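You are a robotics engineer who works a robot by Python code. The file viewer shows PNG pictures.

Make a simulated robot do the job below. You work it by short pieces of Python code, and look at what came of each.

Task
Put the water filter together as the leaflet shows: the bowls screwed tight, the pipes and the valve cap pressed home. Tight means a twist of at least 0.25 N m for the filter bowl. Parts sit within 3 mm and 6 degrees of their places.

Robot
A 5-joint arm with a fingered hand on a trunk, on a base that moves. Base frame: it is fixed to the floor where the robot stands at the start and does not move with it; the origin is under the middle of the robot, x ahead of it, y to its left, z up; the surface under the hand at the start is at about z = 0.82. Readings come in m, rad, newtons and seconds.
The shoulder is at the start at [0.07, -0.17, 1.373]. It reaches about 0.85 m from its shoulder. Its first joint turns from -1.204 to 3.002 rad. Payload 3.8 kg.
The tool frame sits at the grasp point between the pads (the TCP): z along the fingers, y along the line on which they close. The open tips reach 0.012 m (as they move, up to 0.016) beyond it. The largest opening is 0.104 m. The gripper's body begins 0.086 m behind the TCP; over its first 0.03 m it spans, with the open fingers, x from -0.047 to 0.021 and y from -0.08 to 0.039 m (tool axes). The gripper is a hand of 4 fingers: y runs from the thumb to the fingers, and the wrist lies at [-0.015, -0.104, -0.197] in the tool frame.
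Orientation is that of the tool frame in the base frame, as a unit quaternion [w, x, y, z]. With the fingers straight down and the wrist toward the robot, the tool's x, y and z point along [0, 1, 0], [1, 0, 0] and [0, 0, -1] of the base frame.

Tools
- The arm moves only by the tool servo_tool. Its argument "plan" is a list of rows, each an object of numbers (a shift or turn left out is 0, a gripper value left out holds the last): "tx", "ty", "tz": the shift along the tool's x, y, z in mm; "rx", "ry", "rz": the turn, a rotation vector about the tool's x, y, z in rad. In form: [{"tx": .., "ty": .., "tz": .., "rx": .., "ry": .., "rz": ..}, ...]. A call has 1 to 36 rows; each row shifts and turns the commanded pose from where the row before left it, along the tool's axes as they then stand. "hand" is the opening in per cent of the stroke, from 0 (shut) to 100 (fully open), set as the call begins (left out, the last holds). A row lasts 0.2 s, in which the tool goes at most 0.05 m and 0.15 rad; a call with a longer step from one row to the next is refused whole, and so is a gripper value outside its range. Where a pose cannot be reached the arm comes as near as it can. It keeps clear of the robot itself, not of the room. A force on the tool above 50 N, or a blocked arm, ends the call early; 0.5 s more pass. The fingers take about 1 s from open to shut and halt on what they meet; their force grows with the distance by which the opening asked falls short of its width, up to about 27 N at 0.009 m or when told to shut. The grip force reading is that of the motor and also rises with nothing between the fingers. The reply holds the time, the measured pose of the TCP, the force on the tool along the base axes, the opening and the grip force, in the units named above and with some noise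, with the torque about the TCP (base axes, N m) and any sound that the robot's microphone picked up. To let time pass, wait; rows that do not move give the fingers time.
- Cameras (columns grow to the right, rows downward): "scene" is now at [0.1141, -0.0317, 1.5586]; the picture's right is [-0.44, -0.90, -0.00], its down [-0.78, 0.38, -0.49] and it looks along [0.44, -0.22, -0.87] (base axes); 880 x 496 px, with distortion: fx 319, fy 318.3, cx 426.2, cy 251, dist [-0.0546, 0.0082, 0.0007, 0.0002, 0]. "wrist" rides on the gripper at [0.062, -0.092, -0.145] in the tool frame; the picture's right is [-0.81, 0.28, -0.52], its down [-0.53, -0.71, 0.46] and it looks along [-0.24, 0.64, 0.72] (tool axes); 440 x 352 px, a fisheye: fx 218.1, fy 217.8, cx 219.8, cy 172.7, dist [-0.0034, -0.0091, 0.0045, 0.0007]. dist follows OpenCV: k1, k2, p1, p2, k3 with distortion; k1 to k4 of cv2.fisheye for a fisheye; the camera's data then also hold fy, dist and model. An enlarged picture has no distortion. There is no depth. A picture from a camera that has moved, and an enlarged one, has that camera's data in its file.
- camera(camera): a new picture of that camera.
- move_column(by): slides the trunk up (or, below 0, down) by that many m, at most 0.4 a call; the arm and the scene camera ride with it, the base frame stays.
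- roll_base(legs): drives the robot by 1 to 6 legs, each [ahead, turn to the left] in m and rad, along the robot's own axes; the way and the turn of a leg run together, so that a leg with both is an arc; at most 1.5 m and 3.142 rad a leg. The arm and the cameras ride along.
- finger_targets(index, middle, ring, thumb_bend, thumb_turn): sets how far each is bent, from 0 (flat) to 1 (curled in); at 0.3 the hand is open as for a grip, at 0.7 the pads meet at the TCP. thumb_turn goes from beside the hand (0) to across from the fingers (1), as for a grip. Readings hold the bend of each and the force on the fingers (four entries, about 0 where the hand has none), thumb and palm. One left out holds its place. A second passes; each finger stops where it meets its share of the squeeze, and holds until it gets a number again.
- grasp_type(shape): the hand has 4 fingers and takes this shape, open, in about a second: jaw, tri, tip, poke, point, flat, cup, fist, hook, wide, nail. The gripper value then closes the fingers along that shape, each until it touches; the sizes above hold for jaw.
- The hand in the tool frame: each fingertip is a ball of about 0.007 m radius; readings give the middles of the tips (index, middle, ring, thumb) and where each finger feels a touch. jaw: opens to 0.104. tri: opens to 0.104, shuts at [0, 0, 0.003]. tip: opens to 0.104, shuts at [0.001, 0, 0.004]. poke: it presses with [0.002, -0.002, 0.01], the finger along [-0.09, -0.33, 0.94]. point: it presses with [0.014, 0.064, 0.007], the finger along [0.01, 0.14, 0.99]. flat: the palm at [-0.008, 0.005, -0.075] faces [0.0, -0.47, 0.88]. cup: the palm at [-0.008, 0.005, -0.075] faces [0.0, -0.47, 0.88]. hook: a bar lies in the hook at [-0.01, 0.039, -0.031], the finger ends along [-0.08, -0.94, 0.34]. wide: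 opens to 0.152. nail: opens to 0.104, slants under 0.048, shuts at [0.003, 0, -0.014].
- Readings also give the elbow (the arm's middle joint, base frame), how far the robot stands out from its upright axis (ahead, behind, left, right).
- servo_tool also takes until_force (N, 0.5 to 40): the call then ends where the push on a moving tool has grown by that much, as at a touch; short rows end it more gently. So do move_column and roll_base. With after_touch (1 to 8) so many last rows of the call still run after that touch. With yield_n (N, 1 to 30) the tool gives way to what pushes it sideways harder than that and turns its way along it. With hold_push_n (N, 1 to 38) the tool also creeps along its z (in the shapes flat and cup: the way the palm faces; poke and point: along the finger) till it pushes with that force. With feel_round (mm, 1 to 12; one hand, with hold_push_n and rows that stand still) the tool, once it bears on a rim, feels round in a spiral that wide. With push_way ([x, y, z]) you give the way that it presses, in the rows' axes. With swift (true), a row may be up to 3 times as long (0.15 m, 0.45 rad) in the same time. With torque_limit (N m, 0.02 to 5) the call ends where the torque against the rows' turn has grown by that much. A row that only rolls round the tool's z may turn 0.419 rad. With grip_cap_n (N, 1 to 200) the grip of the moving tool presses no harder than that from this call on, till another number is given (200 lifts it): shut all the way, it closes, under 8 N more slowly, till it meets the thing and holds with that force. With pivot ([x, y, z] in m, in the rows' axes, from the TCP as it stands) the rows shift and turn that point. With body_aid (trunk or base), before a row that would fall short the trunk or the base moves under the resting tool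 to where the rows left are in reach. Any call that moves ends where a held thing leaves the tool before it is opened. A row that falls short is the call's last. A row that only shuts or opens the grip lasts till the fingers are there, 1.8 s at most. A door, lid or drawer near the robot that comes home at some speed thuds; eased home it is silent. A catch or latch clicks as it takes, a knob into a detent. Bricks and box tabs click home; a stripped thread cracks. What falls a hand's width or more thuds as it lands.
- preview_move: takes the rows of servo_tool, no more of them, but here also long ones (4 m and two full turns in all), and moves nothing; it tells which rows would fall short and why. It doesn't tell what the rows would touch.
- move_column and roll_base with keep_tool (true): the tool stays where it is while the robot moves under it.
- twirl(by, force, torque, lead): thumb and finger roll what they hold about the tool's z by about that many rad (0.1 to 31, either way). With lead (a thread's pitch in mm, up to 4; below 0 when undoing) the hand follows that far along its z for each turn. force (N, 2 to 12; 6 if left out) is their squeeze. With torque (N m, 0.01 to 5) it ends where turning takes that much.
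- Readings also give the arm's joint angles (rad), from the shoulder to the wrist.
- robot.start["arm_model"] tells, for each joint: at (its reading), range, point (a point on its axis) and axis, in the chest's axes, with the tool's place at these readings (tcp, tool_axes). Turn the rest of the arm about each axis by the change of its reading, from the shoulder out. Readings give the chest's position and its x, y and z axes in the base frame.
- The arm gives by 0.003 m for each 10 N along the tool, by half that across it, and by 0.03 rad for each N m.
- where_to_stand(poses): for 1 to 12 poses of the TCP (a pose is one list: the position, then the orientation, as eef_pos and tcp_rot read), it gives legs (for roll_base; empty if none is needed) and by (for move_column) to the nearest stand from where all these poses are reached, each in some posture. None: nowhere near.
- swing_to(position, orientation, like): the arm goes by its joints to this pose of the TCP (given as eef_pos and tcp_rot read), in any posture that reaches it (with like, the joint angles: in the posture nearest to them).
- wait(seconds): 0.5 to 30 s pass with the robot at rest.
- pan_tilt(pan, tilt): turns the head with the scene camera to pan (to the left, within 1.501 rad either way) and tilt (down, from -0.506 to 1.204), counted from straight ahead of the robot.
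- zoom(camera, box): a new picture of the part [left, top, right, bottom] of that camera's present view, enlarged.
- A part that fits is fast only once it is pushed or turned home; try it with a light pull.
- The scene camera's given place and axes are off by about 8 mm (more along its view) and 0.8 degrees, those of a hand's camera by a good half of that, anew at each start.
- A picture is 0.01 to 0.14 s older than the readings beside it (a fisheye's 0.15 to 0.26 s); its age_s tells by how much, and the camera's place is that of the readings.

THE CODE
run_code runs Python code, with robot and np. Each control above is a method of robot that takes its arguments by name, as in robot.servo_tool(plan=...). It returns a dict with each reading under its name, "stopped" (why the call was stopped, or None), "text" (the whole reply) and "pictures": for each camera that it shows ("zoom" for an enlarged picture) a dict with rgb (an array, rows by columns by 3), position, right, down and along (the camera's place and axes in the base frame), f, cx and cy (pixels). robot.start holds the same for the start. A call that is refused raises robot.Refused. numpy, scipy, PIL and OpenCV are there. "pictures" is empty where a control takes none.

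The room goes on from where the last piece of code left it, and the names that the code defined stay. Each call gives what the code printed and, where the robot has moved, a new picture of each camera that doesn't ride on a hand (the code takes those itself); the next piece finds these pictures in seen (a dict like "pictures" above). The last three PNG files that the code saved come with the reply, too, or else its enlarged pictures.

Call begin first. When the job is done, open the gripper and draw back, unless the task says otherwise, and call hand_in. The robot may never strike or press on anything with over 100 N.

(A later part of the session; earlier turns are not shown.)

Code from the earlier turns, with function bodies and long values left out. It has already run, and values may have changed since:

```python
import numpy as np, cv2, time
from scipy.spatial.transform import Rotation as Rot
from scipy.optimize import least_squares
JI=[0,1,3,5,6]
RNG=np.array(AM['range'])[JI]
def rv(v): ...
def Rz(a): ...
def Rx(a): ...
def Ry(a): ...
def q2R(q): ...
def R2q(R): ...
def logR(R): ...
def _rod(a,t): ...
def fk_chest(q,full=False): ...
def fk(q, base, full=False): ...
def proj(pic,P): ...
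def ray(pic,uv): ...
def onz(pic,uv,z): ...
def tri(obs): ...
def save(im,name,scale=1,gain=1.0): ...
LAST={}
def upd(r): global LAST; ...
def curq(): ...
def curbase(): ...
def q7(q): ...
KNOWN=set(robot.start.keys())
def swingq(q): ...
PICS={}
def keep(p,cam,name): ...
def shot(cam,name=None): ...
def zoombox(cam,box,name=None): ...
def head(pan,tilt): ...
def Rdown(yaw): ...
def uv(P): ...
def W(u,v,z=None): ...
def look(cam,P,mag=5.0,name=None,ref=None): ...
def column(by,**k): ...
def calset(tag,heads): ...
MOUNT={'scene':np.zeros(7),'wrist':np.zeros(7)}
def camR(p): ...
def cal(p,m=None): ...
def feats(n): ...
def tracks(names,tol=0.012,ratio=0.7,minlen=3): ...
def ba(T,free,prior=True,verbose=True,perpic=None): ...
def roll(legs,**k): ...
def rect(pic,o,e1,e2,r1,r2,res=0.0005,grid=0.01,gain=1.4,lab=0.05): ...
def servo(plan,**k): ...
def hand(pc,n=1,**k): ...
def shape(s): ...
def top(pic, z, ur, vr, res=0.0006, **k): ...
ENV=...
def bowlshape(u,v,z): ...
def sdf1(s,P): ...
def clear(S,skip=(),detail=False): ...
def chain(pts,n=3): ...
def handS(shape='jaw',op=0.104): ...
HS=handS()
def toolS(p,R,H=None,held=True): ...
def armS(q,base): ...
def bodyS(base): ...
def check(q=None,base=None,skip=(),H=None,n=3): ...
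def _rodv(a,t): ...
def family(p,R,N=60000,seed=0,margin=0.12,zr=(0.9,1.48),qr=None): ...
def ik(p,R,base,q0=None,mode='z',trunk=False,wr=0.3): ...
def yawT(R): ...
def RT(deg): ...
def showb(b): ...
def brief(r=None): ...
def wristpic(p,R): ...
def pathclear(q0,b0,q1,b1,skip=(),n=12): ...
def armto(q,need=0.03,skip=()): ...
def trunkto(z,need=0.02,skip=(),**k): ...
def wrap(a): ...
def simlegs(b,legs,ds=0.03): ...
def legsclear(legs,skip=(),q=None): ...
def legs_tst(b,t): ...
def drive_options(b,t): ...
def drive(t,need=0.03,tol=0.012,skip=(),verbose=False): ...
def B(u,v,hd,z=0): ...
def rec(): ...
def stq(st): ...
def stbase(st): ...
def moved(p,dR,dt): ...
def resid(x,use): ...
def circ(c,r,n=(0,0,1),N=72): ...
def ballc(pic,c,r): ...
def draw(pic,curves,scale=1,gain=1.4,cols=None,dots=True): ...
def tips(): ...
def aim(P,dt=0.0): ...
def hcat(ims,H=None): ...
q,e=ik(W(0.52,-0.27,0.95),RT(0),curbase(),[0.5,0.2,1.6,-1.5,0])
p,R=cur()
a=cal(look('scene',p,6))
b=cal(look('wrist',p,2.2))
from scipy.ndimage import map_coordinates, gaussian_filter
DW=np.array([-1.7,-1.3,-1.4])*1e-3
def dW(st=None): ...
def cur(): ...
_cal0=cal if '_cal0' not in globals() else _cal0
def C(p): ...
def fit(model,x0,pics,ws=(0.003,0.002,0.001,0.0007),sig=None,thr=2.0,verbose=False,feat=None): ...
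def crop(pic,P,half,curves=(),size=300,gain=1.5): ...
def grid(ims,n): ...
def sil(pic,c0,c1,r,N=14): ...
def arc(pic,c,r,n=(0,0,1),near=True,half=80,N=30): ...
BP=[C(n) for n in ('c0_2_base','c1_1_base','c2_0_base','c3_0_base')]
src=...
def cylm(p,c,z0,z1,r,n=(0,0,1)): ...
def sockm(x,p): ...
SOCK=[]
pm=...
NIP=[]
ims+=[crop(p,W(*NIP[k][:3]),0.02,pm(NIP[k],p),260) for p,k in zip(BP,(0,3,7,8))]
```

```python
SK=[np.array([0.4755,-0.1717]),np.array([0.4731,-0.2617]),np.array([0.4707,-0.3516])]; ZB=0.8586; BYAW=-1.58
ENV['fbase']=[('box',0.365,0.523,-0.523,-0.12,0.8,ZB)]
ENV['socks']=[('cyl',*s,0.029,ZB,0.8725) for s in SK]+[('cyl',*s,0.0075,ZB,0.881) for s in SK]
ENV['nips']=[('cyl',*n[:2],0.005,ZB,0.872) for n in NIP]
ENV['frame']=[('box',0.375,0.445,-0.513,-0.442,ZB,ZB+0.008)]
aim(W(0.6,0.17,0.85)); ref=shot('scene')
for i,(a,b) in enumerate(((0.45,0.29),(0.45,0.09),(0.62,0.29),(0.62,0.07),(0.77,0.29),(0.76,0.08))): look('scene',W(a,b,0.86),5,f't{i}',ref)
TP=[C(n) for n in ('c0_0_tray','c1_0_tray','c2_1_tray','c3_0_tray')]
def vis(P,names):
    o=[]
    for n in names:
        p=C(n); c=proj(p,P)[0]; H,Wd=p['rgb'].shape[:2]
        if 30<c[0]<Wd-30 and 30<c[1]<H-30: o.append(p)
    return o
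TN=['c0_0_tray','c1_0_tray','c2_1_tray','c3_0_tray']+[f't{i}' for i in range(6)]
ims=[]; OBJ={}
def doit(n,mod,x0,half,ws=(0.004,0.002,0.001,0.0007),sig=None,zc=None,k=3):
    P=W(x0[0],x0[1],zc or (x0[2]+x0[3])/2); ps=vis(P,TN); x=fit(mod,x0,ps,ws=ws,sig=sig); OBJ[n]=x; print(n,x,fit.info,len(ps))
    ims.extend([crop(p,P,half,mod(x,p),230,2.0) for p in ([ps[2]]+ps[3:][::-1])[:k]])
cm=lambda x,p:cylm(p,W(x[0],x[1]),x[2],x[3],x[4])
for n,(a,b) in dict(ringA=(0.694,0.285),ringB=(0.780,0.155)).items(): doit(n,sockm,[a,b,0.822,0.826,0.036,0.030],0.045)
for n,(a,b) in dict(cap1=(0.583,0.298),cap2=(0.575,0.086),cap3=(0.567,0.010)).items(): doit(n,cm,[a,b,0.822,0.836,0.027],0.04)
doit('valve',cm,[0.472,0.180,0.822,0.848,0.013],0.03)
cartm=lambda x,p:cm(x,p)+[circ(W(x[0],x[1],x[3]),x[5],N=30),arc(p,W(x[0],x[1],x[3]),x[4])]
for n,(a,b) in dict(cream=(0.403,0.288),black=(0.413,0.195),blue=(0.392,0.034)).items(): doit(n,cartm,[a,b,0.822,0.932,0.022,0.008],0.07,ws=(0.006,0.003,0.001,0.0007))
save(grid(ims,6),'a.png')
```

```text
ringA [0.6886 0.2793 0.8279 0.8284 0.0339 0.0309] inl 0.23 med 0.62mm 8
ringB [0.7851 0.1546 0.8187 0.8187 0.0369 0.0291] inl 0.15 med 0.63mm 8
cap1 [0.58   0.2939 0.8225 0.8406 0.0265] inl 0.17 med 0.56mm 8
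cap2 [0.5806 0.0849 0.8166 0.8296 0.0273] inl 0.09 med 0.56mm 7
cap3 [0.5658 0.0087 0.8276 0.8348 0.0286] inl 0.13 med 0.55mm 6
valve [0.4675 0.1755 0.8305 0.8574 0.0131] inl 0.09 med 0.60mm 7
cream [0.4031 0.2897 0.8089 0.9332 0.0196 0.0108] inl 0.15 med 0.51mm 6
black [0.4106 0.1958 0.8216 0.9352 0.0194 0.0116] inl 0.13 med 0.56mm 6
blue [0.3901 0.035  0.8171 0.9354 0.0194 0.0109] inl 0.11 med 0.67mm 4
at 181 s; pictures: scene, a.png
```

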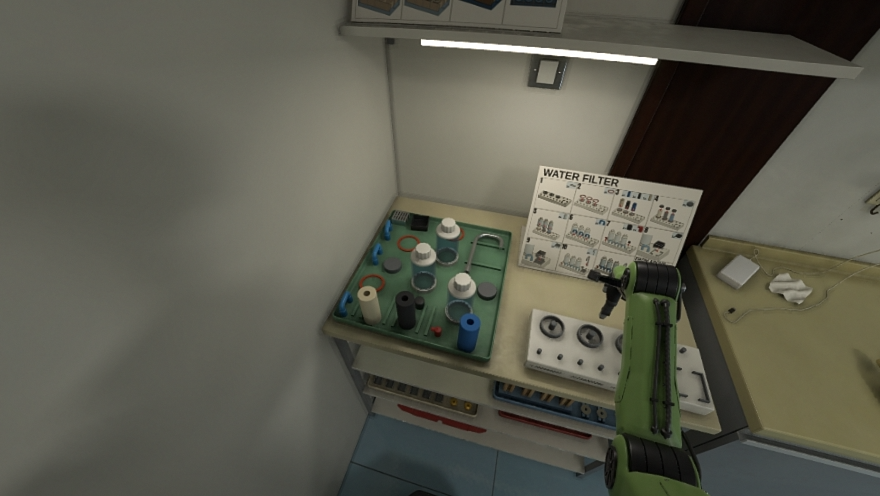

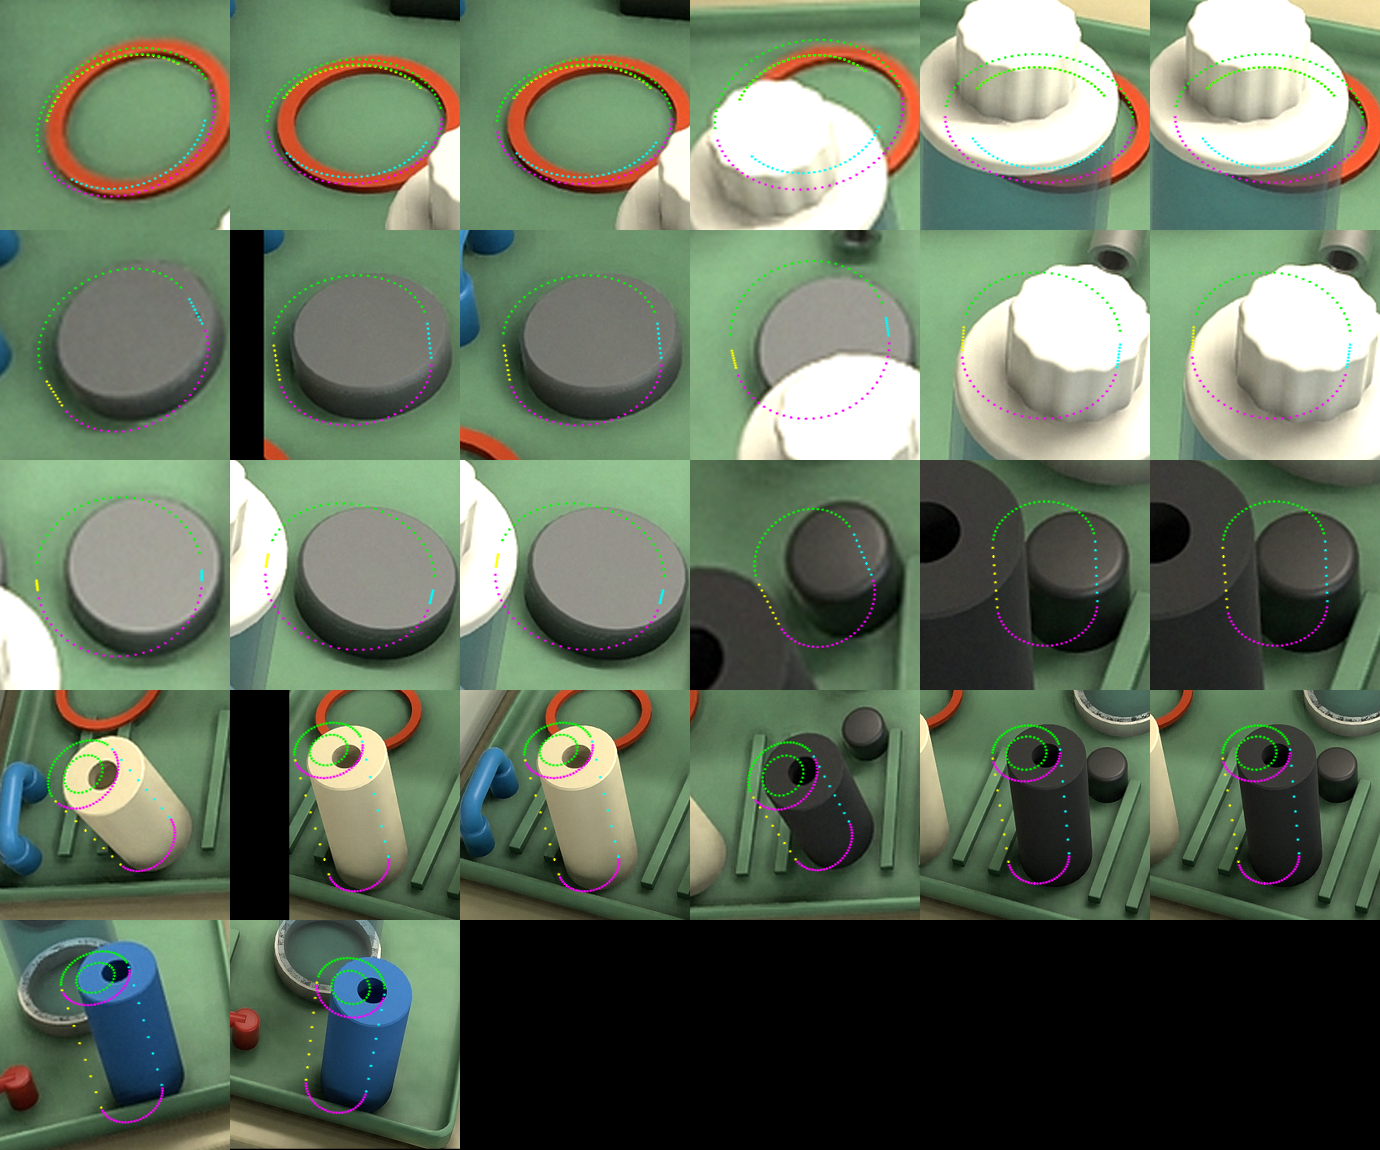

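```python
ims=[]
for n,(a,b) in dict(ringA=(0.694,0.275),ringB=(0.779,0.145)).items(): doit(n,sockm,[a,b,0.822,0.826,0.036,0.030],0.045,k=2)
for n,(a,b) in dict(cap1=(0.584,0.290),cap2=(0.575,0.0756),cap3=(0.568,0.0)).items(): doit(n,cm,[a,b,0.822,0.836,0.026],0.04,k=2)
doit('valve',cm,[0.4725,0.1697,0.822,0.848,0.013],0.03,k=2)
for n,(a,b) in dict(cream=(0.4015,0.2775),black=(0.4136,0.1845),blue=(0.392,0.022)).items(): doit(n,cartm,[a,b,0.822,0.932,0.022,0.008],0.07,ws=(0.004,0.002,0.001,0.0007),k=2)
def bowlm(x,p):
    # u,v,z0,zflange,r, ztop, rknob
    c=W(x[0],x[1]); return [arc(p,[*c,x[2]],x[4],near=True),circ([*c,x[3]],x[7]),circ([*c,x[5]],x[6],N=48)]+sil(p,[*c,x[2]+0.03],[*c,x[3]-0.03],x[8])
for n,(a,b) in dict(bowl1=(0.664,0.1416),bowl2=(0.548,0.180),bowl3=(0.476,0.062)).items(): doit(n,bowlm,[a,b,0.822,0.945,0.036,0.975,0.019,0.034,0.033],0.09,ws=(0.006,0.004,0.002,0.001,0.0007),zc=0.9,k=2)
save(grid(ims,6),'a.png')
```

```text
ringA [0.6907 0.2736 0.8242 0.828  0.0359 0.0296] inl 0.82 med 0.13mm 8
ringB [0.774  0.1441 0.8253 0.8295 0.036  0.0299] inl 0.38 med 0.21mm 8
cap1 [0.5826 0.2879 0.8254 0.839  0.0274] inl 0.70 med 0.18mm 8
cap2 [0.5651 0.0736 0.8392 0.8455 0.0263] inl 0.29 med 0.37mm 7
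cap3 [ 0.5628 -0.0001  0.8246  0.8435  0.0256] inl 0.62 med 0.27mm 6
valve [0.4728 0.1692 0.8231 0.8472 0.0138] inl 0.73 med 0.15mm 7
cream [0.4011 0.2775 0.8256 0.9337 0.0229 0.0083] inl 0.73 med 0.23mm 6
black [0.4127 0.1846 0.8253 0.9336 0.0229 0.0083] inl 0.76 med 0.21mm 6
blue [0.3923 0.023  0.8231 0.9341 0.0225 0.0083] inl 0.72 med 0.25mm 3
bowl1 [0.6619 0.1396 0.8175 0.9453 0.0307 0.9733 0.0192 0.0336 0.0339] inl 0.55 med 0.30mm 8
bowl2 [0.548  0.1789 0.8151 0.9405 0.0303 0.9732 0.0191 0.0343 0.0341] inl 0.49 med 0.28mm 8
bowl3 [0.4769 0.0609 0.814  0.9409 0.0313 0.9731 0.0188 0.0348 0.0341] inl 0.47 med 0.35mm 6
at 181 s; pictures: a.png
```

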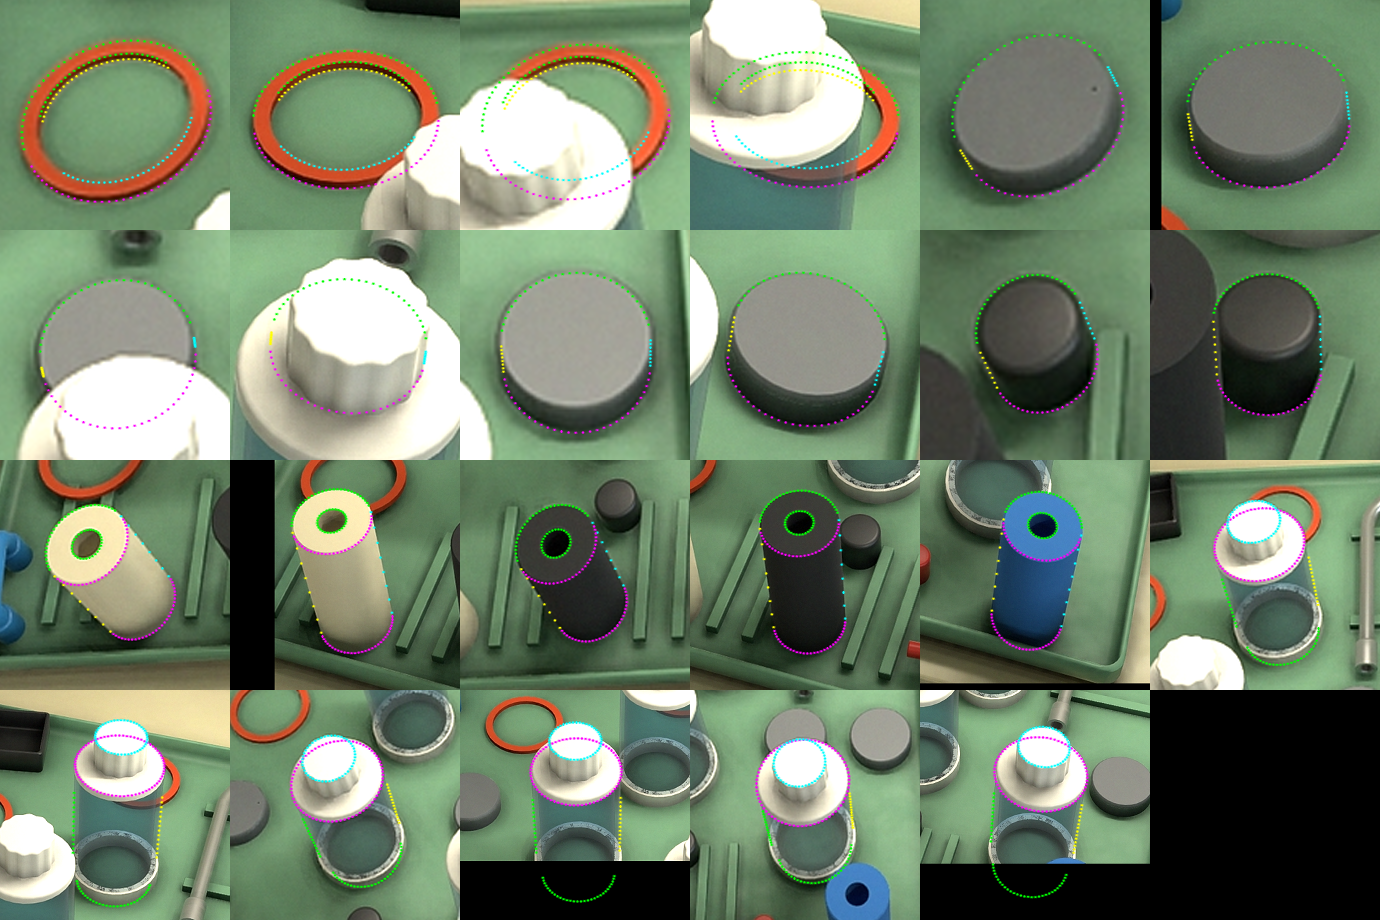

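```python
src=r'''
ZT=0.824
def bowlshape(u,v,z): return [('cyl',u,v,0.036,z,z+0.126),('cyl',u,v,0.0205,z,z+0.150)]
def ringshape(u,v,z): return [('cyl',u,v,0.036,z,z+0.004)]
def cartshape(u,v,z): return [('cyl',u,v,0.023,z,z+0.110)]
def capshape(u,v,z): return [('cyl',u,v,0.027,z,z+0.017)]
def segdist(a,b,S):
    d=b-a; t=np.clip((S[:,:3]-a)@d/(d@d),0,1); return (np.linalg.norm(a+t[:,None]*d-S[:,:3],axis=1)-S[:,3]).min()
def headpos(b): return Rz(b[2])@[0.125,-0.015,0]+[b[0],b[1],b[3]+0.2]
def visib(q,b,P):
    A,p,R=armS(q,b); A=np.vstack([A,toolS(p,R,held=False)[-5:]]); A[:12,3]-=0.008
    return segdist(headpos(b),np.array(P),A)
def stands(p,Rs,skip=(),H=None,see=None,n=400,zr=(1.0,1.48),show=3,up=0.0,near=None,hmin=-9,N=60000):
    out=[]
    for R in Rs:
        hc=clear(toolS(p,R,H),skip,1)[0]
        if hc[1]<hmin: print('yaw %.0f hand'%yawT(R),hc); continue
        F=family(p,R,zr=zr,N=N)
        if not len(F): print('yaw %.0f none'%yawT(R),hc); continue
        L=[]
        for x in F[:n]:
            q,b=x[:5],x[5:]; A=armS(q,b)[0]; ac=clear(A,skip,1)[0]; U=uv(b[:2])
            jm=min((q-RNG[:,0]).min(),(RNG[:,1]-q).min(),q[2]-0.2)
            sc=min(ac[1],0.05)*30+min(jm,0.35)*2+min(0.04-U[1],0.05)*4+min(0.015-U[0],0.06)*4
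            v=visib(q,b,see) if see is not None else 0
            sc+=np.clip(v,-0.02,0.04)*15
            if near is not None: sc-=np.linalg.norm(b[:2]-near[:2])*1.0+abs(wrap(b[2]-near[2]))*0.3
            L.append((sc,q,b,ac,v))
        L.sort(key=lambda x:-x[0])
        for sc,q,b,ac,v in L[:show]: print('yaw %.0f'%yawT(R),hc,'sc %.2f'%sc,q.round(2),showb(b),ac,'vis %.3f'%v)
        out.append(L[0])
    return out
def rel(pa,Ra,pb,Rb):
    t=Ra.T@(pb-pa)*1000; r=logR(Ra.T@Rb)
    return dict(tx=float(t[0]),ty=float(t[1]),tz=float(t[2]),rx=float(r[0]),ry=float(r[1]),rz=float(r[2]))
GT=np.array([0,0,-1.])   # world up in the tool frame that is wanted
def Rg(g):
    return Rot.align_vectors([[0,0,1.]],[g])[0].as_matrix()
def lineplan(pt,step=0.02,g=None,start=None):
    b=curbase(); q=curq(); pf,Rf=fk(q,b); pm,Rm=cur(); g=GT if g is None else np.array(g,float)
    g0=Rm.T@[0,0,1.]; gf=Rf.T@[0,0,1.]; d=np.array(pt)-pm
    n=int(max(np.ceil(np.linalg.norm(d)/step),np.ceil(np.linalg.norm(g-g0)/0.06),1)); Q=[q]; err=0
    for i in range(1,n+1):
        t=i/n; gi=gf+(g-g0)*t; q,e=ik(pf+d*t,Rg(gi/np.linalg.norm(gi)),b,q); Q.append(q); err=max(err,e)
    return Q,err
def qrows(Q):
    b=curbase(); rows=[]
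    for qa,qb in zip(Q[:-1],Q[1:]):
        pa,Ra=fk(qa,b); pb,Rb=fk(qb,b); m=int(max(np.linalg.norm(pb-pa)/0.045,np.linalg.norm(logR(Ra.T@Rb))/0.12))+1
        T=[fk(qa+(qb-qa)*k/m,b) for k in range(m+1)]
        rows+=[rel(*T[k],*T[k+1]) for k in range(m)]
    return rows
def qclear(Q,skip=(),H=None):
    b=curbase(); d=cur()[0]-fk(curq(),b)[0]; b=b+[d[0],d[1],0,d[2]]; m=(9,None)
    for i,q in enumerate(Q[1:]):
        for k,v in check(q,b,skip,H,n=1).items():
            if k!='body' and v[0][1]<m[0]: m=(v[0][1],(k,v[0][0],i))
    return m
def line(pt,step=0.02,g=None,need=0.004,skip=(),**k):
    Q,err=lineplan(pt,step,g)
    if err>0.001: raise RuntimeError('line not reachable %.4f'%err)
    if need is not None:
        m=qclear(Q,skip)
        if m[0]<need: raise RuntimeError('line too close %s'%(m,))
    rows=qrows(Q)
    while rows:
        r=servo(rows[:36],**k); rows=rows[36:]
        if r['stopped']: break
    return r
def goto(pt,tol=0.0005,it=3,step=0.02,**k):
    for i in range(it):
        r=line(pt,step,**k)
        if r['stopped']: print('STOPPED',r['stopped']); break
        g=k.get('g'); g=GT if g is None else g
        if np.linalg.norm(cur()[0]-pt)<tol and np.linalg.norm(cur()[1].T@[0,0,1.]-g)<0.006: break
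    return r
def brief(r=None):
    r=r or LAST; R=q2R(r['tcp_rot'])
    print('stop:',r['stopped'],'| uvz',uv(np.array(r['eef_pos'])+dW(r)),'zT',uv(R[:,2]).round(3),'yaw %.1f'%yawT(R),'F',r.get('mean force',r['ft_force']),'T',r['torque'],'op',r['opening'],'g',r['gripper_force'],'ff',r['finger forces'][:5],'q',np.array(r['joint angles'])[JI].round(2),showb(curbase()))
    for k in r:
        if k not in KNOWN and k not in('mean force',"joints allow a turn about the tool's z of"): print('   ',k,r[k])
def sethand(sh,op):
    global HS
    if LAST['shape']!=sh: shape(sh)
    HS=handS(sh,op); return hand(op/0.104*100,3)
'''
open('/workdir/lib13.py','w').write(src); exec(src)
POS=dict(ringA=(0.6907,0.2736),ringB=(0.7745,0.1441),ringC=(0.503,0.324),cap1=(0.581,0.2875),cap2=(0.571,0.075),cap3=(0.564,0.0),valve=(0.4728,0.1692),cream=(0.4011,0.2775),black=(0.4127,0.1846),blue=(0.3923,0.023),bowl1=(0.6619,0.1396),bowl2=(0.548,0.1789),bowl3=(0.4769,0.0609))
for n,(a,b) in POS.items():
    ENV[n]={'ring':ringshape,'cap':capshape,'bowl':bowlshape}.get(n[:-1],cartshape)(a,b,ZT)
ENV['valve']=[('cyl',0.4728,0.1692,0.014,ZT,ZT+0.025)]; ENV['elbow']=[('cyl',0.403,0.099,0.01,ZT,ZT+0.026),('box',0.398,0.408,0.099,0.117,ZT+0.012,ZT+0.026)]
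for n,(a,b) in dict(pipe1=(0.717,0.3525),pipe2=(0.606,0.347),pipe3=(0.412,0.3595)).items(): ENV[n]=[('box',a-0.033,a+0.033,b-0.012,b+0.012,ZT,ZT+0.048)]
ENV['grate']=[('box',0.768,0.825,0.312,0.365,ZT,ZT+0.028)]; ENV['drip']=[('box',0.755,0.822,0.232,0.294,ZT,ZT+0.024)]
ENV['spout']=[('box',0.608,0.79,0.058,0.078,ZT,ZT+0.024),('box',0.735,0.80,-0.023,0.075,ZT,ZT+0.022)]
ENV['trayrim']=[('box',0.360,0.368,-0.045,0.385,0.8,0.836),('box',0.825,0.832,-0.045,0.385,0.8,0.836),('box',0.362,0.83,-0.048,-0.04,0.8,0.836),('box',0.362,0.83,0.378,0.386,0.8,0.836)]
Ht=handS('tri',0.084)
for n,ys in (('ringA',range(-30,61,15)),('ringC',range(0,91,15)),('ringB',range(-90,91,20))):
    print(n); p=W(*POS[n],ZT+0.011)
    stands(p,[RT(y) for y in ys],skip=(n,'table'),H=Ht,show=1,n=250,hmin=0.0,see=p)
```

```text
ringA
yaw -30 hand ('wallL', -0.0172)
yaw -15 ('drip', 0.001) sc 1.85 [ 0.45  0.7   0.66 -1.04  1.33] u -0.037 v -0.013 hd 77.9 z 1.354 ('bowl2', 0.0346) vis -0.021
yaw 0 ('drip', 0.0014) sc 1.66 [ 0.4   0.65  0.57 -0.77  1.17] u -0.009 v -0.030 hd 78.7 z 1.408 ('bowl2', 0.0305) vis -0.017
yaw 15 ('drip', 0.0009) sc 1.56 [ 0.63  0.45  0.59 -0.72  0.62] u -0.031 v -0.008 hd 60.5 z 1.366 ('bowl2', 0.0185) vis -0.004
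yaw 30 ('drip', 0.004) sc 1.54 [ 0.84  0.12  0.55 -0.76  0.13] u -0.012 v -0.013 hd 41.0 z 1.312 ('bowl2', 0.0143) vis 0.007
yaw 45 none ('pipe1', 0.0092)
yaw 60 none ('bowl1', 0.0002)
ringC
yaw 0 hand ('wallL', -0.023)
yaw 15 ('pipe2', 0.003) sc 2.37 [ 0.99  0.58  0.65 -1.14  0.53] u -0.259 v -0.074 hd 68.6 z 1.152 ('cream', 0.0402) vis 0.001
yaw 30 ('pipe2', 0.0051) sc 2.45 [ 0.99  0.24  0.67 -1.04  0.22] u -0.218 v -0.055 hd 52.0 z 1.189 ('cream', 0.0403) vis 0.007
yaw 45 ('trayrim', 0.0037) sc 2.64 [ 0.94  0.01  0.6  -0.9   0.01] u -0.134 v -0.102 hd 46.2 z 1.247 ('cream', 0.0451) vis 0.010
yaw 60 hand ('trayrim', -0.0026)
yaw 75 hand ('trayrim', -0.0057)
yaw 90 hand ('trayrim', -0.0053)
ringB
yaw -90 ('spout', 0.0032) sc 0.50 [ 0.89  1.08  0.39 -1.88  1.97] u 0.011 v -0.027 hd 83.1 z 1.130 ('bowl2', 0.0106) vis -0.046
yaw -70 ('spout', 0.0033) sc 1.36 [ 0.65  0.82  0.53 -1.56  1.83] u 0.011 v 0.019 hd 71.3 z 1.268 ('bowl1', 0.0298) vis -0.029
yaw -50 ('trayrim', 0.0031) sc 1.16 [ 0.69  0.89  0.53 -1.37  1.47] u -0.044 v 0.026 hd 70.6 z 1.229 ('bowl1', 0.017) vis -0.030
yaw -30 hand ('bowl1', -0.007)
yaw -10 hand ('bowl1', -0.0159)
yaw 10 hand ('bowl1', -0.0096)
yaw 30 hand ('bowl1', -0.0094)
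yaw 50 hand ('bowl1', -0.007)
yaw 70 none ('spout', 0.0094)
yaw 90 none ('spout', 0.0065)
at 181 s; pictures: none, as the robot has not moved
```

```python
src=r'''
def travel(q,b,p,hz=1.10,need=0.03,skip=()):
    """get to stand b with the TCP over p at height hz"""
    R=fk(q,b)[1]; zt=min(1.47,b[3]+hz-p[2]); b1=np.array([*b[:3],zt]); g=R.T@[0,0,1.]
    tries=[]
    for dr,dz in ((0,0),(0.08,0.02),(0.15,0.03),(0.0,0.08),(0.22,0.0)):
        d=np.array(p[:2])-(b[:2]+Rz(b[2])[:2,:2]@[0.07,-0.17]); d/=np.linalg.norm(d)
        qh,e=ik(np.array([*(p[:2]-d*dr),hz+dz]),R,b1,q)
        if e<0.002: tries.append(qh)
    def drivable(qq,z):
        bb=curbase(); bb[3]=z
        for o in drive_options(bb,b1):
            ok=True
            for x in simlegs(bb,o,0.06):
                c=check(qq,x,skip,n=1)
                if min(c['hand'][0][1],c['arm'][0][1],c['body'][0][1]+0.01)<need+0.005: ok=False; break
            if ok: return True
        return False
    b0=curbase(); bz=b0.copy(); bz[3]=zt
    for qh in tries:
        o1=pathclear(curq(),b0,curq(),bz,skip)[0]>=0.02 and pathclear(curq(),bz,qh,bz,skip)[0]>=need
        o2=(not o1) and pathclear(curq(),b0,qh,b0,skip)[0]>=need and pathclear(qh,b0,qh,bz,skip)[0]>=0.02
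        if (o1 or o2) and drivable(qh,zt):
            if o1: trunkto(zt,skip=skip); armto(qh,need,skip)
            else: armto(qh,need,skip); trunkto(zt,skip=skip)
            drive(b1,need=need,skip=skip); break
    else:
        if not drivable(curq(),b0[3]): raise RuntimeError('travel: no simple way')
        drive(b1,need=need,skip=skip); trunkto(zt,skip=skip); armto(tries[0],need,skip)
    goto(np.array([p[0],p[1],hz]),g=g,need=0.02,tol=0.002,step=0.03,skip=skip)
def descend(zb,p,skip=(),need=0.004,g=None):
    """trunk to zb (not taking the TCP under p), then the arm to p"""
    dz=max(zb-curbase()[3],p[2]-cur()[0][2])
    if abs(dz)>0.003: trunkto(curbase()[3]+dz,need=need,skip=skip)
    return goto(p,skip=skip,need=need,g=g)
def views(P,curves=lambda p:[],ms=6,mw=2.0,half=None,name='v',aimit=True):
    if aimit: aim(P)
    a=C(look('scene',P,ms,name+'_s')); b=C(look('wrist',P,mw,name+'_w')); return a,b
def show2(a,b,ca=(),cb=None,fn='a.png',gain=1.6):
    save(hcat([draw(a,ca,1,gain),draw(b,ca if cb is None else cb,1.13,gain)],497),fn)
def tipc(pic):
    T=tips(); k={'jaw':[0,1,2,3],'tri':[0,1,3]}.get(LAST['shape'],[0,3]); return [ballc(pic,T[i],0.0072) for i in k]
'''
open('/workdir/lib14.py','w').write(src); exec(src)
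sethand('tri',0.083)
pA=W(*POS['ringA'],ZT+0.011)
S=stands(pA,[RT(y) for y in (-8,0,8)],skip=('ringA','table'),show=1,n=900,see=pA,N=150000)
```

```text
yaw -8 ('drip', 0.001) sc 1.74 [ 0.58  0.69  0.54 -0.91  1.09] u -0.070 v 0.001 hd 73.4 z 1.335 ('bowl2', 0.0301) vis -0.016
yaw 0 ('drip', 0.0017) sc 1.70 [ 0.52  0.64  0.52 -0.77  1.03] u -0.043 v -0.006 hd 73.2 z 1.380 ('bowl2', 0.0289) vis -0.015
yaw 8 ('drip', 0.001) sc 1.63 [ 0.63  0.54  0.56 -0.77  0.76] u -0.053 v -0.001 hd 64.5 z 1.352 ('bowl2', 0.0206) vis -0.006
at 182 s; pictures: scene
```

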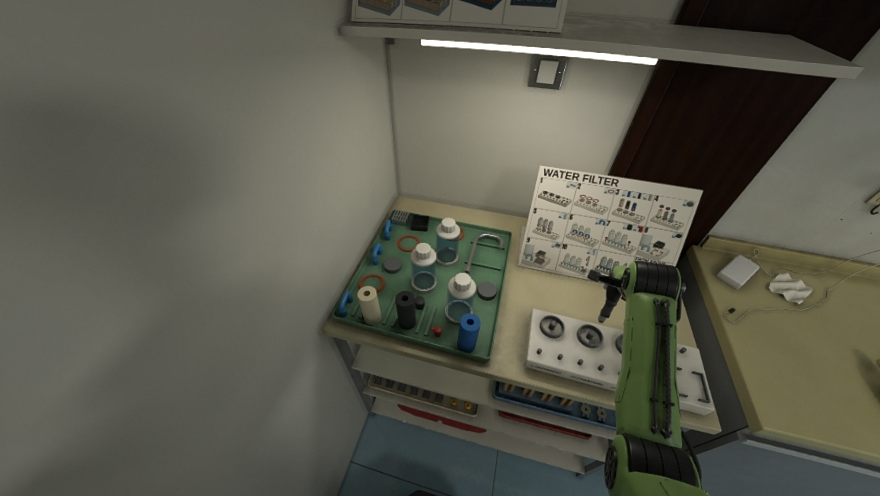

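```python
sc,q,b,ac,v=S[1]
goto(cur()[0]+[0,0,0.13],step=0.03); brief()
travel(q,b,pA,hz=1.08); brief(); print(check())
aim(pA)
```

```text
stop: None | uvz [ 0.5179 -0.2714  1.0774] zT [-0.004 -0.001 -1.   ] yaw -17.1 F [-0.3, 0.2, -0.6] T [0.01, -0.01, -0.01] op 0.0831 g 0.2 ff [0.0, 0.1, 0.1, 0.1, 0.0] q [ 0.69  0.18  1.59 -1.66  0.23] u -0.123 v -0.018 hd 0.3 z 1.353
Traceback (most recent call last):
  File "code39", line 4, in <module>
    travel(q,b,pA,hz=1.08); brief(); print(check())
    ~~~~~~^^^^^^^^^^^^^^^^
RuntimeError: travel: no simple way
at 184 s; pictures: scene
```

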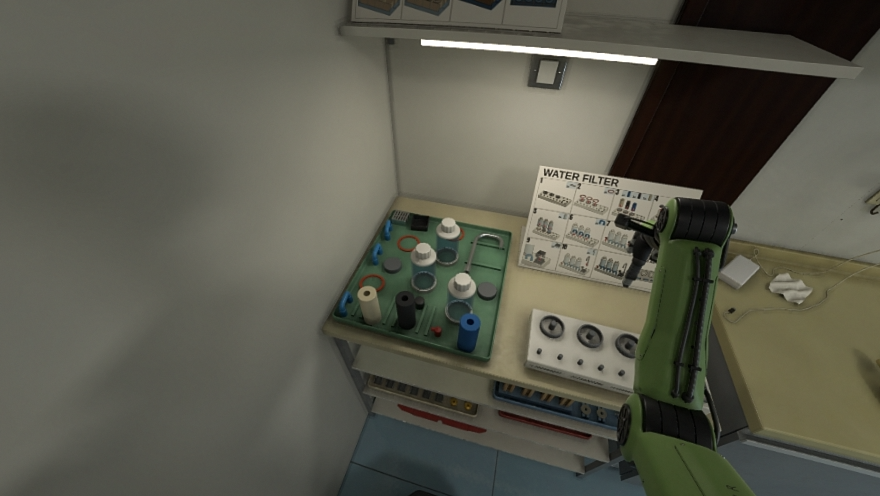

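```python
R=fk(q,b)[1]; b1=np.array([*b[:3],1.47])
d=pA[:2]-(b[:2]+Rz(b[2])[:2,:2]@[0.07,-0.17]); d/=np.linalg.norm(d)
for dr,dz in ((0,-0.15),(0,-0.1),(0,-0.05),(0,0),(0.08,0.02),(0.15,0.03),(0.0,0.08),(0.22,0.0)):
    qh,e=ik(np.array([*(pA[:2]-d*dr),1.08+dz]),R,b1,q); print(dr,dz,qh,round(e,4),round(yawT(fk(qh,b1)[1]),1),check(qh,b1,n=1))
```

```text
0 -0.15 [ 0.5058  0.6407  0.5577 -0.8054  1.0532] 0.0 -1.1 {'hand': [('wallL', 0.0253)], 'arm': [('wallL', 0.0733), ('bowl2', 0.1103)], 'body': [('table', 0.0812)]}
0 -0.1 [ 0.4608  0.6798  0.8069 -1.1151  1.21  ] 0.0 -11.2 {'hand': [('wallL', 0.0077)], 'arm': [('wallL', 0.0547), ('bowl2', 0.1617)], 'body': [('table', 0.0812)]}
0 -0.05 [ 0.4826  0.7146  0.9411 -1.3512  1.3036] 0.0 -19.8 {'hand': [('wallL', -0.005)], 'arm': [('wallL', 0.0392), ('shelf', 0.1369)], 'body': [('table', 0.0812)]}
0 0 [ 0.5292  0.748   1.0319 -1.5413  1.3494] 0.0 -26.1 {'hand': [('wallL', -0.013)], 'arm': [('wallL', 0.0279), ('shelf', 0.1015)], 'body': [('table', 0.0812)]}
0.08 0.02 [ 0.4388  0.7291  1.2907 -1.9921  1.7493] 0.0067 -50.5 {'hand': [('wallL', -0.0021)], 'arm': [('wallL', 0.0173), ('shelf', 0.1362)], 'body': [('table', 0.0812)]}
0.15 0.03 [ 0.1205  0.7478  1.7694 -1.9921  1.6241] 0.0393 -27.6 {'hand': [('wallL', 0.0206)], 'arm': [('wallL', 0.0587), ('bowl3', 0.2047)], 'body': [('table', 0.0812)]}
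0.0 0.08 [ 0.6216  0.8022  1.1447 -1.7669  1.3294] 0.0 -30.7 {'hand': [('wallL', -0.0179)], 'arm': [('wallL', 0.02), ('shelf', 0.0694)], 'body': [('table', 0.0812)]}
0.22 0.0 [-0.1466  0.7298  2.054  -1.9921  1.7196] 0.0327 -20.8 {'hand': [('wallL', 0.0695)], 'arm': [('wallL', 0.1122), ('bowl3', 0.2115)], 'body': [('table', 0.0812)]}
at 184 s; pictures: none, as the robot has not moved
```

```python
sc,q,b,ac,v=S[2]
travel(q,b,W(0.67,0.22,pA[2]),hz=1.06); brief(); print(check())
aim(pA)
```

```text
stop: None | uvz [0.6694 0.2202 1.059 ] zT [-0.    -0.003 -1.   ] yaw -16.8 F [-0.3, 0.2, -0.4] T [0.01, -0.01, -0.04] op 0.0831 g 0.1 ff [0.1, 0.0, 0.0, 0.0, 0.0] q [ 0.44  0.66  1.22 -1.48  1.18] u -0.054 v -0.002 hd 64.5 z 1.470
{'hand': [('wallL', 0.0501), ('bowl1', 0.0937), ('bowl2', 0.1038)], 'arm': [('wallL', 0.0954), ('shelf', 0.1328)], 'body': [('table', 0.0917)]}
at 198 s; pictures: scene
```

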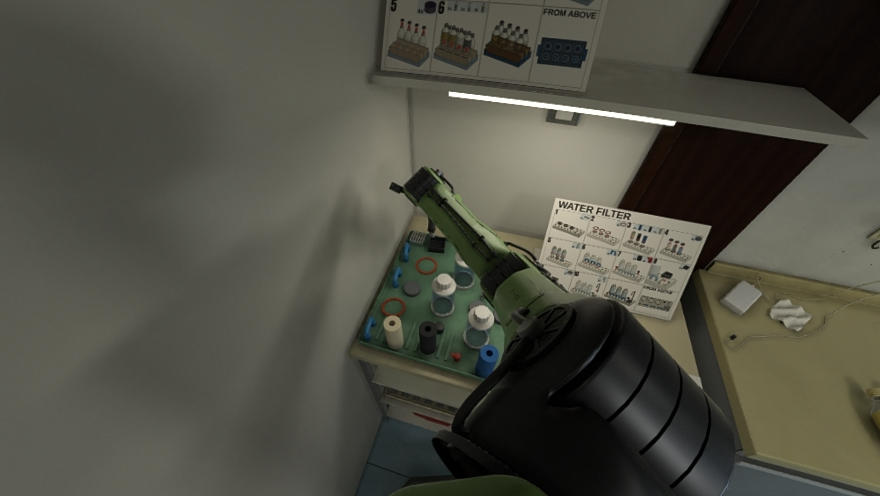

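```python
line(W(0.688,0.262,0.99),need=0.012); line(W(0.6907,0.2736,0.953),need=0.012); brief()
descend(1.38,pA+[0,0,0.03],need=0.01); brief(); print(check())
a,b=views(pA,aimit=False,mw=1.8)
rm=lambda x,p:sockm([x[0],x[1],ZT,ZT+0.004,0.036,0.0297],p)
x=fit(rm,POS['ringA'],[b],ws=(0.003,0.0015,0.0007)); print(x,fit.info)
show2(a,b,rm(x,a)+tipc(a),rm(x,b)+tipc(b))
```

```text
stop: None | uvz [0.6916 0.2739 0.9537] zT [ 0.001  0.002 -1.   ] yaw 8.3 F [0.6, -0.4, -0.1] T [0.01, -0.02, 0.02] op 0.0831 g 0.0 ff [0.0, 0.0, 0.0, 0.1, 0.0] q [ 0.64  0.54  0.55 -0.77  0.75] u -0.054 v -0.002 hd 64.5 z 1.470
stop: None | uvz [0.6907 0.2736 0.8647] zT [-0.003 -0.001 -1.   ] yaw 8.2 F [-0.8, -0.3, -0.8] T [0.0, -0.03, -0.03] op 0.0831 g 0.0 ff [0.1, 0.0, 0.0, 0.0, 0.0] q [ 0.64  0.54  0.57 -0.78  0.75] u -0.054 v -0.002 hd 64.5 z 1.381
{'hand': [('drip', 0.013), ('ringA', 0.0284), ('grate', 0.0319)], 'arm': [('bowl2', 0.0479), ('bowl1', 0.082)], 'body': [('table', 0.0922)]}
[0.6917 0.2721] inl 0.84 med 0.20mm
at 204 s; pictures: scene, a.png
```

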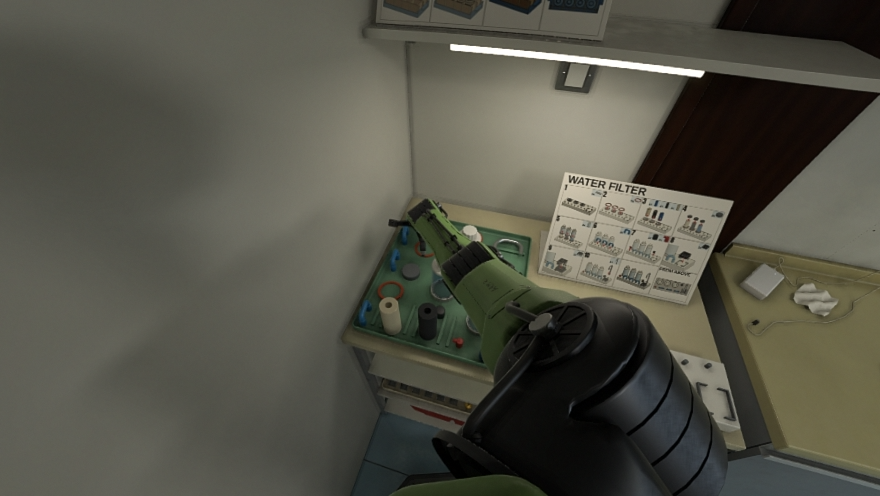

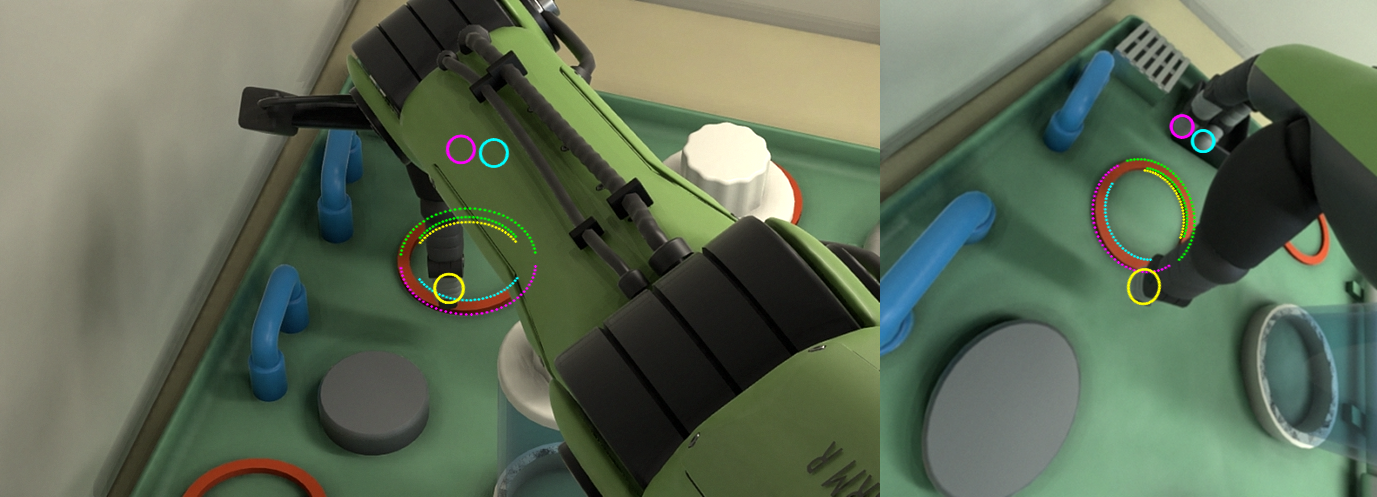

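```python
goto(W(0.6910,0.2726,0.8647),need=0.003)
column(-0.02); brief()
column(-0.016,until_force=2.0); brief(); print(LAST['fingertips'])
```

```text
stop: None | uvz [0.691  0.272  0.8449] zT [ 0.001 -0.003 -1.   ] yaw 8.2 F [0.4, 0.2, -0.1] T [-0.02, 0.02, 0.01] op 0.0831 g 0.2 ff [0.1, 0.0, 0.1, 0.0, 0.0] q [ 0.64  0.54  0.57 -0.78  0.75] u -0.056 v -0.002 hd 64.5 z 1.362
stop: the force on the tool changed by as much as was asked; the commanded pose is now the measured one | uvz [0.6908 0.2721 0.8367] zT [ 0.002 -0.001 -1.   ] yaw 8.1 F [0.4, -0.8, 0.8] T [-0.04, -0.07, -0.01] op 0.0831 g 0.0 ff [0.0, 0.6, 0.1, 0.0, 0.0] q [ 0.63  0.54  0.59 -0.78  0.76] u -0.054 v -0.001 hd 64.5 z 1.352
    touch [None, [-0.0119, 0.0497, 0.0117], None, None]
[[0.0093, 0.0489, 0.0042], [-0.0086, 0.0487, 0.0042], [-0.0244, -0.0074, -0.0555], [0.0, -0.0503, 0.0035]]
at 207 s; pictures: scene
```

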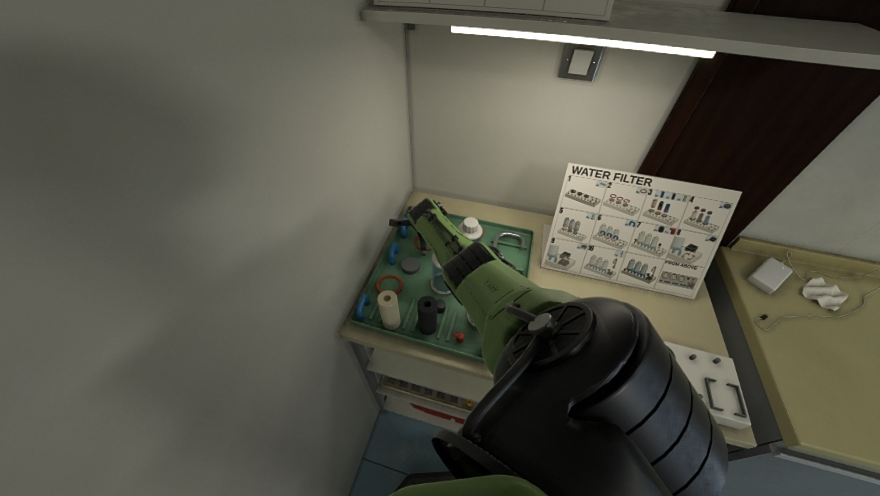

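```python
servo([{}]*4,hold_push_n=3); brief()
servo([{}]*8,hand=0,grip_cap_n=5,hold_push_n=3); brief(); print(LAST['fingertips'])
b=C(look('wrist',cur()[0],2.5)); save(draw(b,tipc(b),1.3),'a.png')
```

```text
stop: None | uvz [0.6903 0.272  0.8369] zT [ 0.007 -0.    -1.   ] yaw 8.3 F [-0.01, 0.04, 2.13] T [-0.02, -0.17, 0.03] op 0.0834 g 0.1 ff [0.1, 3.2, 0.1, 0.1, 0.0] q [ 0.62  0.54  0.59 -0.78  0.76] u -0.055 v -0.001 hd 64.5 z 1.351
    touch [None, [-0.0108, 0.0508, 0.0118], None, None]
stop: None | uvz [0.6908 0.2729 0.8369] zT [ 0.003 -0.002 -1.   ] yaw 8.0 F [0.23, -0.25, 3.2] T [-0.02, 0.0, 0.02] op 0.0601 g 4.9 ff [1.1, 2.9, 0.0, 0.1, 3.3] q [ 0.62  0.54  0.59 -0.79  0.76] u -0.055 v -0.001 hd 64.5 z 1.351
    touch [[0.0095, 0.0336, 0.0093], [-0.0078, 0.0338, 0.0087], None, [0.0, -0.0362, 0.0081]]
[[0.009, 0.0379, 0.0041], [-0.009, 0.0352, 0.0042], [-0.0249, -0.0069, -0.0624], [-0.0008, -0.0387, 0.0029]]
at 211 s; pictures: scene, a.png
```

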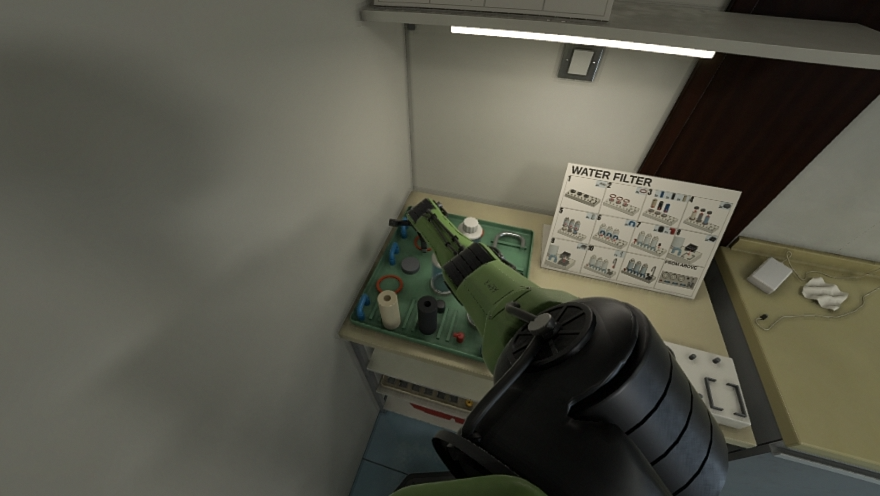

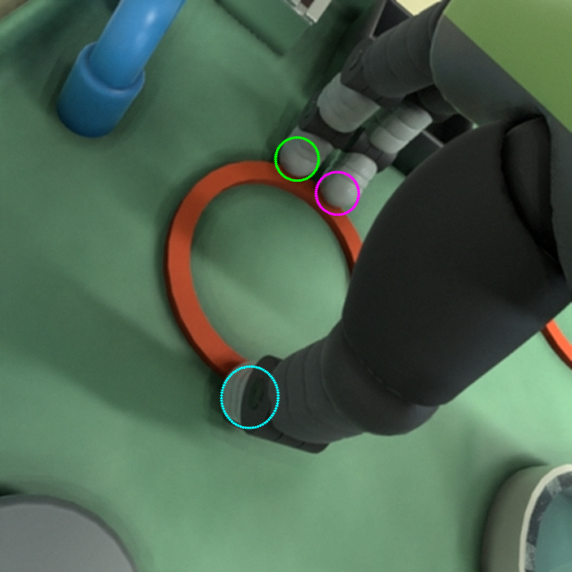

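```python
column(0.015); brief(); print(LAST['fingertips'])
b=C(look('wrist',cur()[0],2.5)); save(draw(b,tipc(b),1.3),'a.png')
```

```text
stop: the held thing left the tool; the commanded pose is now the measured one | uvz [0.69   0.2717 0.8498] zT [ 0.  0. -1.] yaw 8.2 F [0.3, 0.5, 1.4] T [-0.02, 0.01, -0.02] op 0.0382 g 0.1 ff [0.0, 0.1, 0.0, 0.0, 0.1] q [ 0.63  0.54  0.58 -0.78  0.76] u -0.053 v -0.001 hd 64.5 z 1.366
[[0.0094, 0.0267, 0.0042], [-0.0087, 0.0254, 0.0038], [-0.0247, -0.0068, -0.0555], [-0.0007, -0.0247, 0.0032]]
at 212 s; pictures: scene, a.png
```

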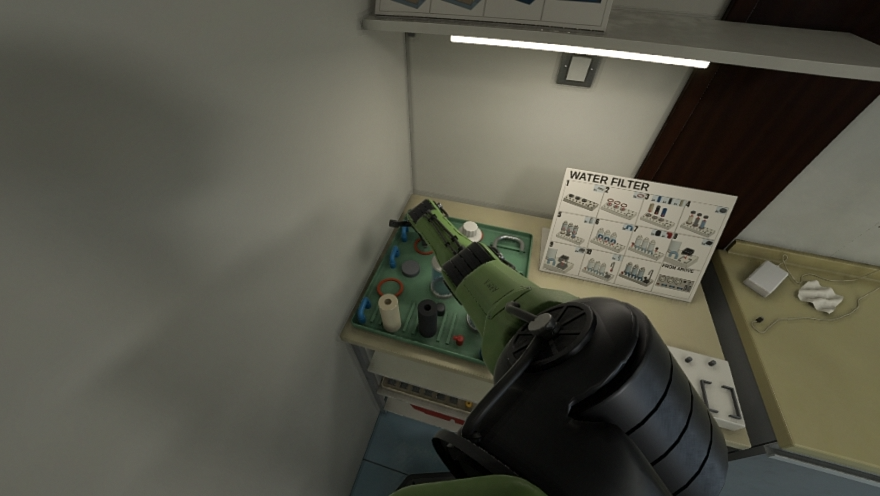

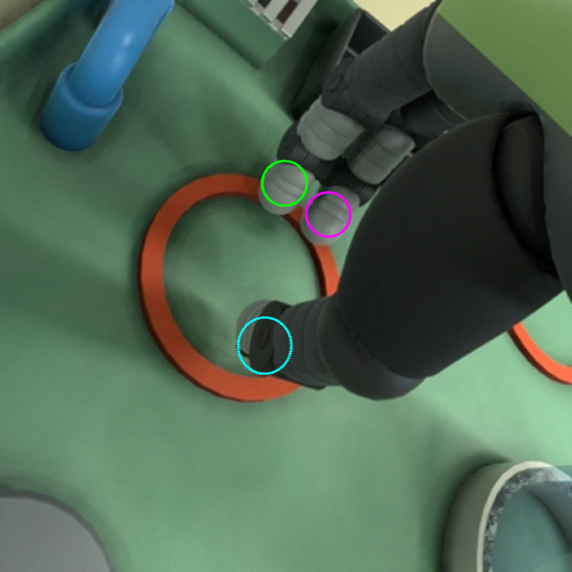

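```python
hand(76,4)
b=C(look('wrist',cur()[0],2.2)); x=fit(rm,POS['ringA'],[b],ws=(0.003,0.0015,0.0007)); print(x,fit.info)
GR=np.array([0,0.012,-1.]); GR/=np.linalg.norm(GR)
goto(W(x[0],x[1],0.842),g=GR,need=None); brief()
hand(70,4)
servo([{}]*10,hold_push_n=7); brief(); print(LAST['fingertips'])
```

```text
[0.6904 0.2743] inl 0.77 med 0.13mm
stop: None | uvz [0.6901 0.2738 0.8424] zT [ 0.014  0.003 -1.   ] yaw 10.4 F [0.0, 0.1, -0.8] T [0.0, -0.02, -0.01] op 0.0805 g 0.1 ff [0.0, 0.1, 0.0, 0.0, 0.1] q [ 0.65  0.53  0.52 -0.7   0.72] u -0.053 v -0.001 hd 64.5 z 1.366
stop: None | uvz [0.6897 0.2762 0.8363] zT [ 0.005  0.008 -1.   ] yaw 10.3 F [0.2, -0.11, 1.76] T [-0.03, 0.01, -0.03] op 0.0734 g 0.0 ff [0.0, 2.2, 0.1, 0.0, 1.2] q [ 0.69  0.52  0.42 -0.65  0.7 ] u -0.055 v -0.002 hd 64.5 z 1.366
    touch [None, [-0.0133, 0.044, 0.0118], None, [0.0041, -0.0486, 0.0118]]
    out of reach, approached as far as the arm can row 3 (row 3: the arm is stretched; short by 0.0 m and 0.0 rad)
[[0.009, 0.0434, 0.0044], [-0.0093, 0.0431, 0.0039], [-0.0251, -0.0061, -0.0553], [0.0002, -0.0432, 0.003]]
at 219 s; pictures: scene, 287_zoom.png
```

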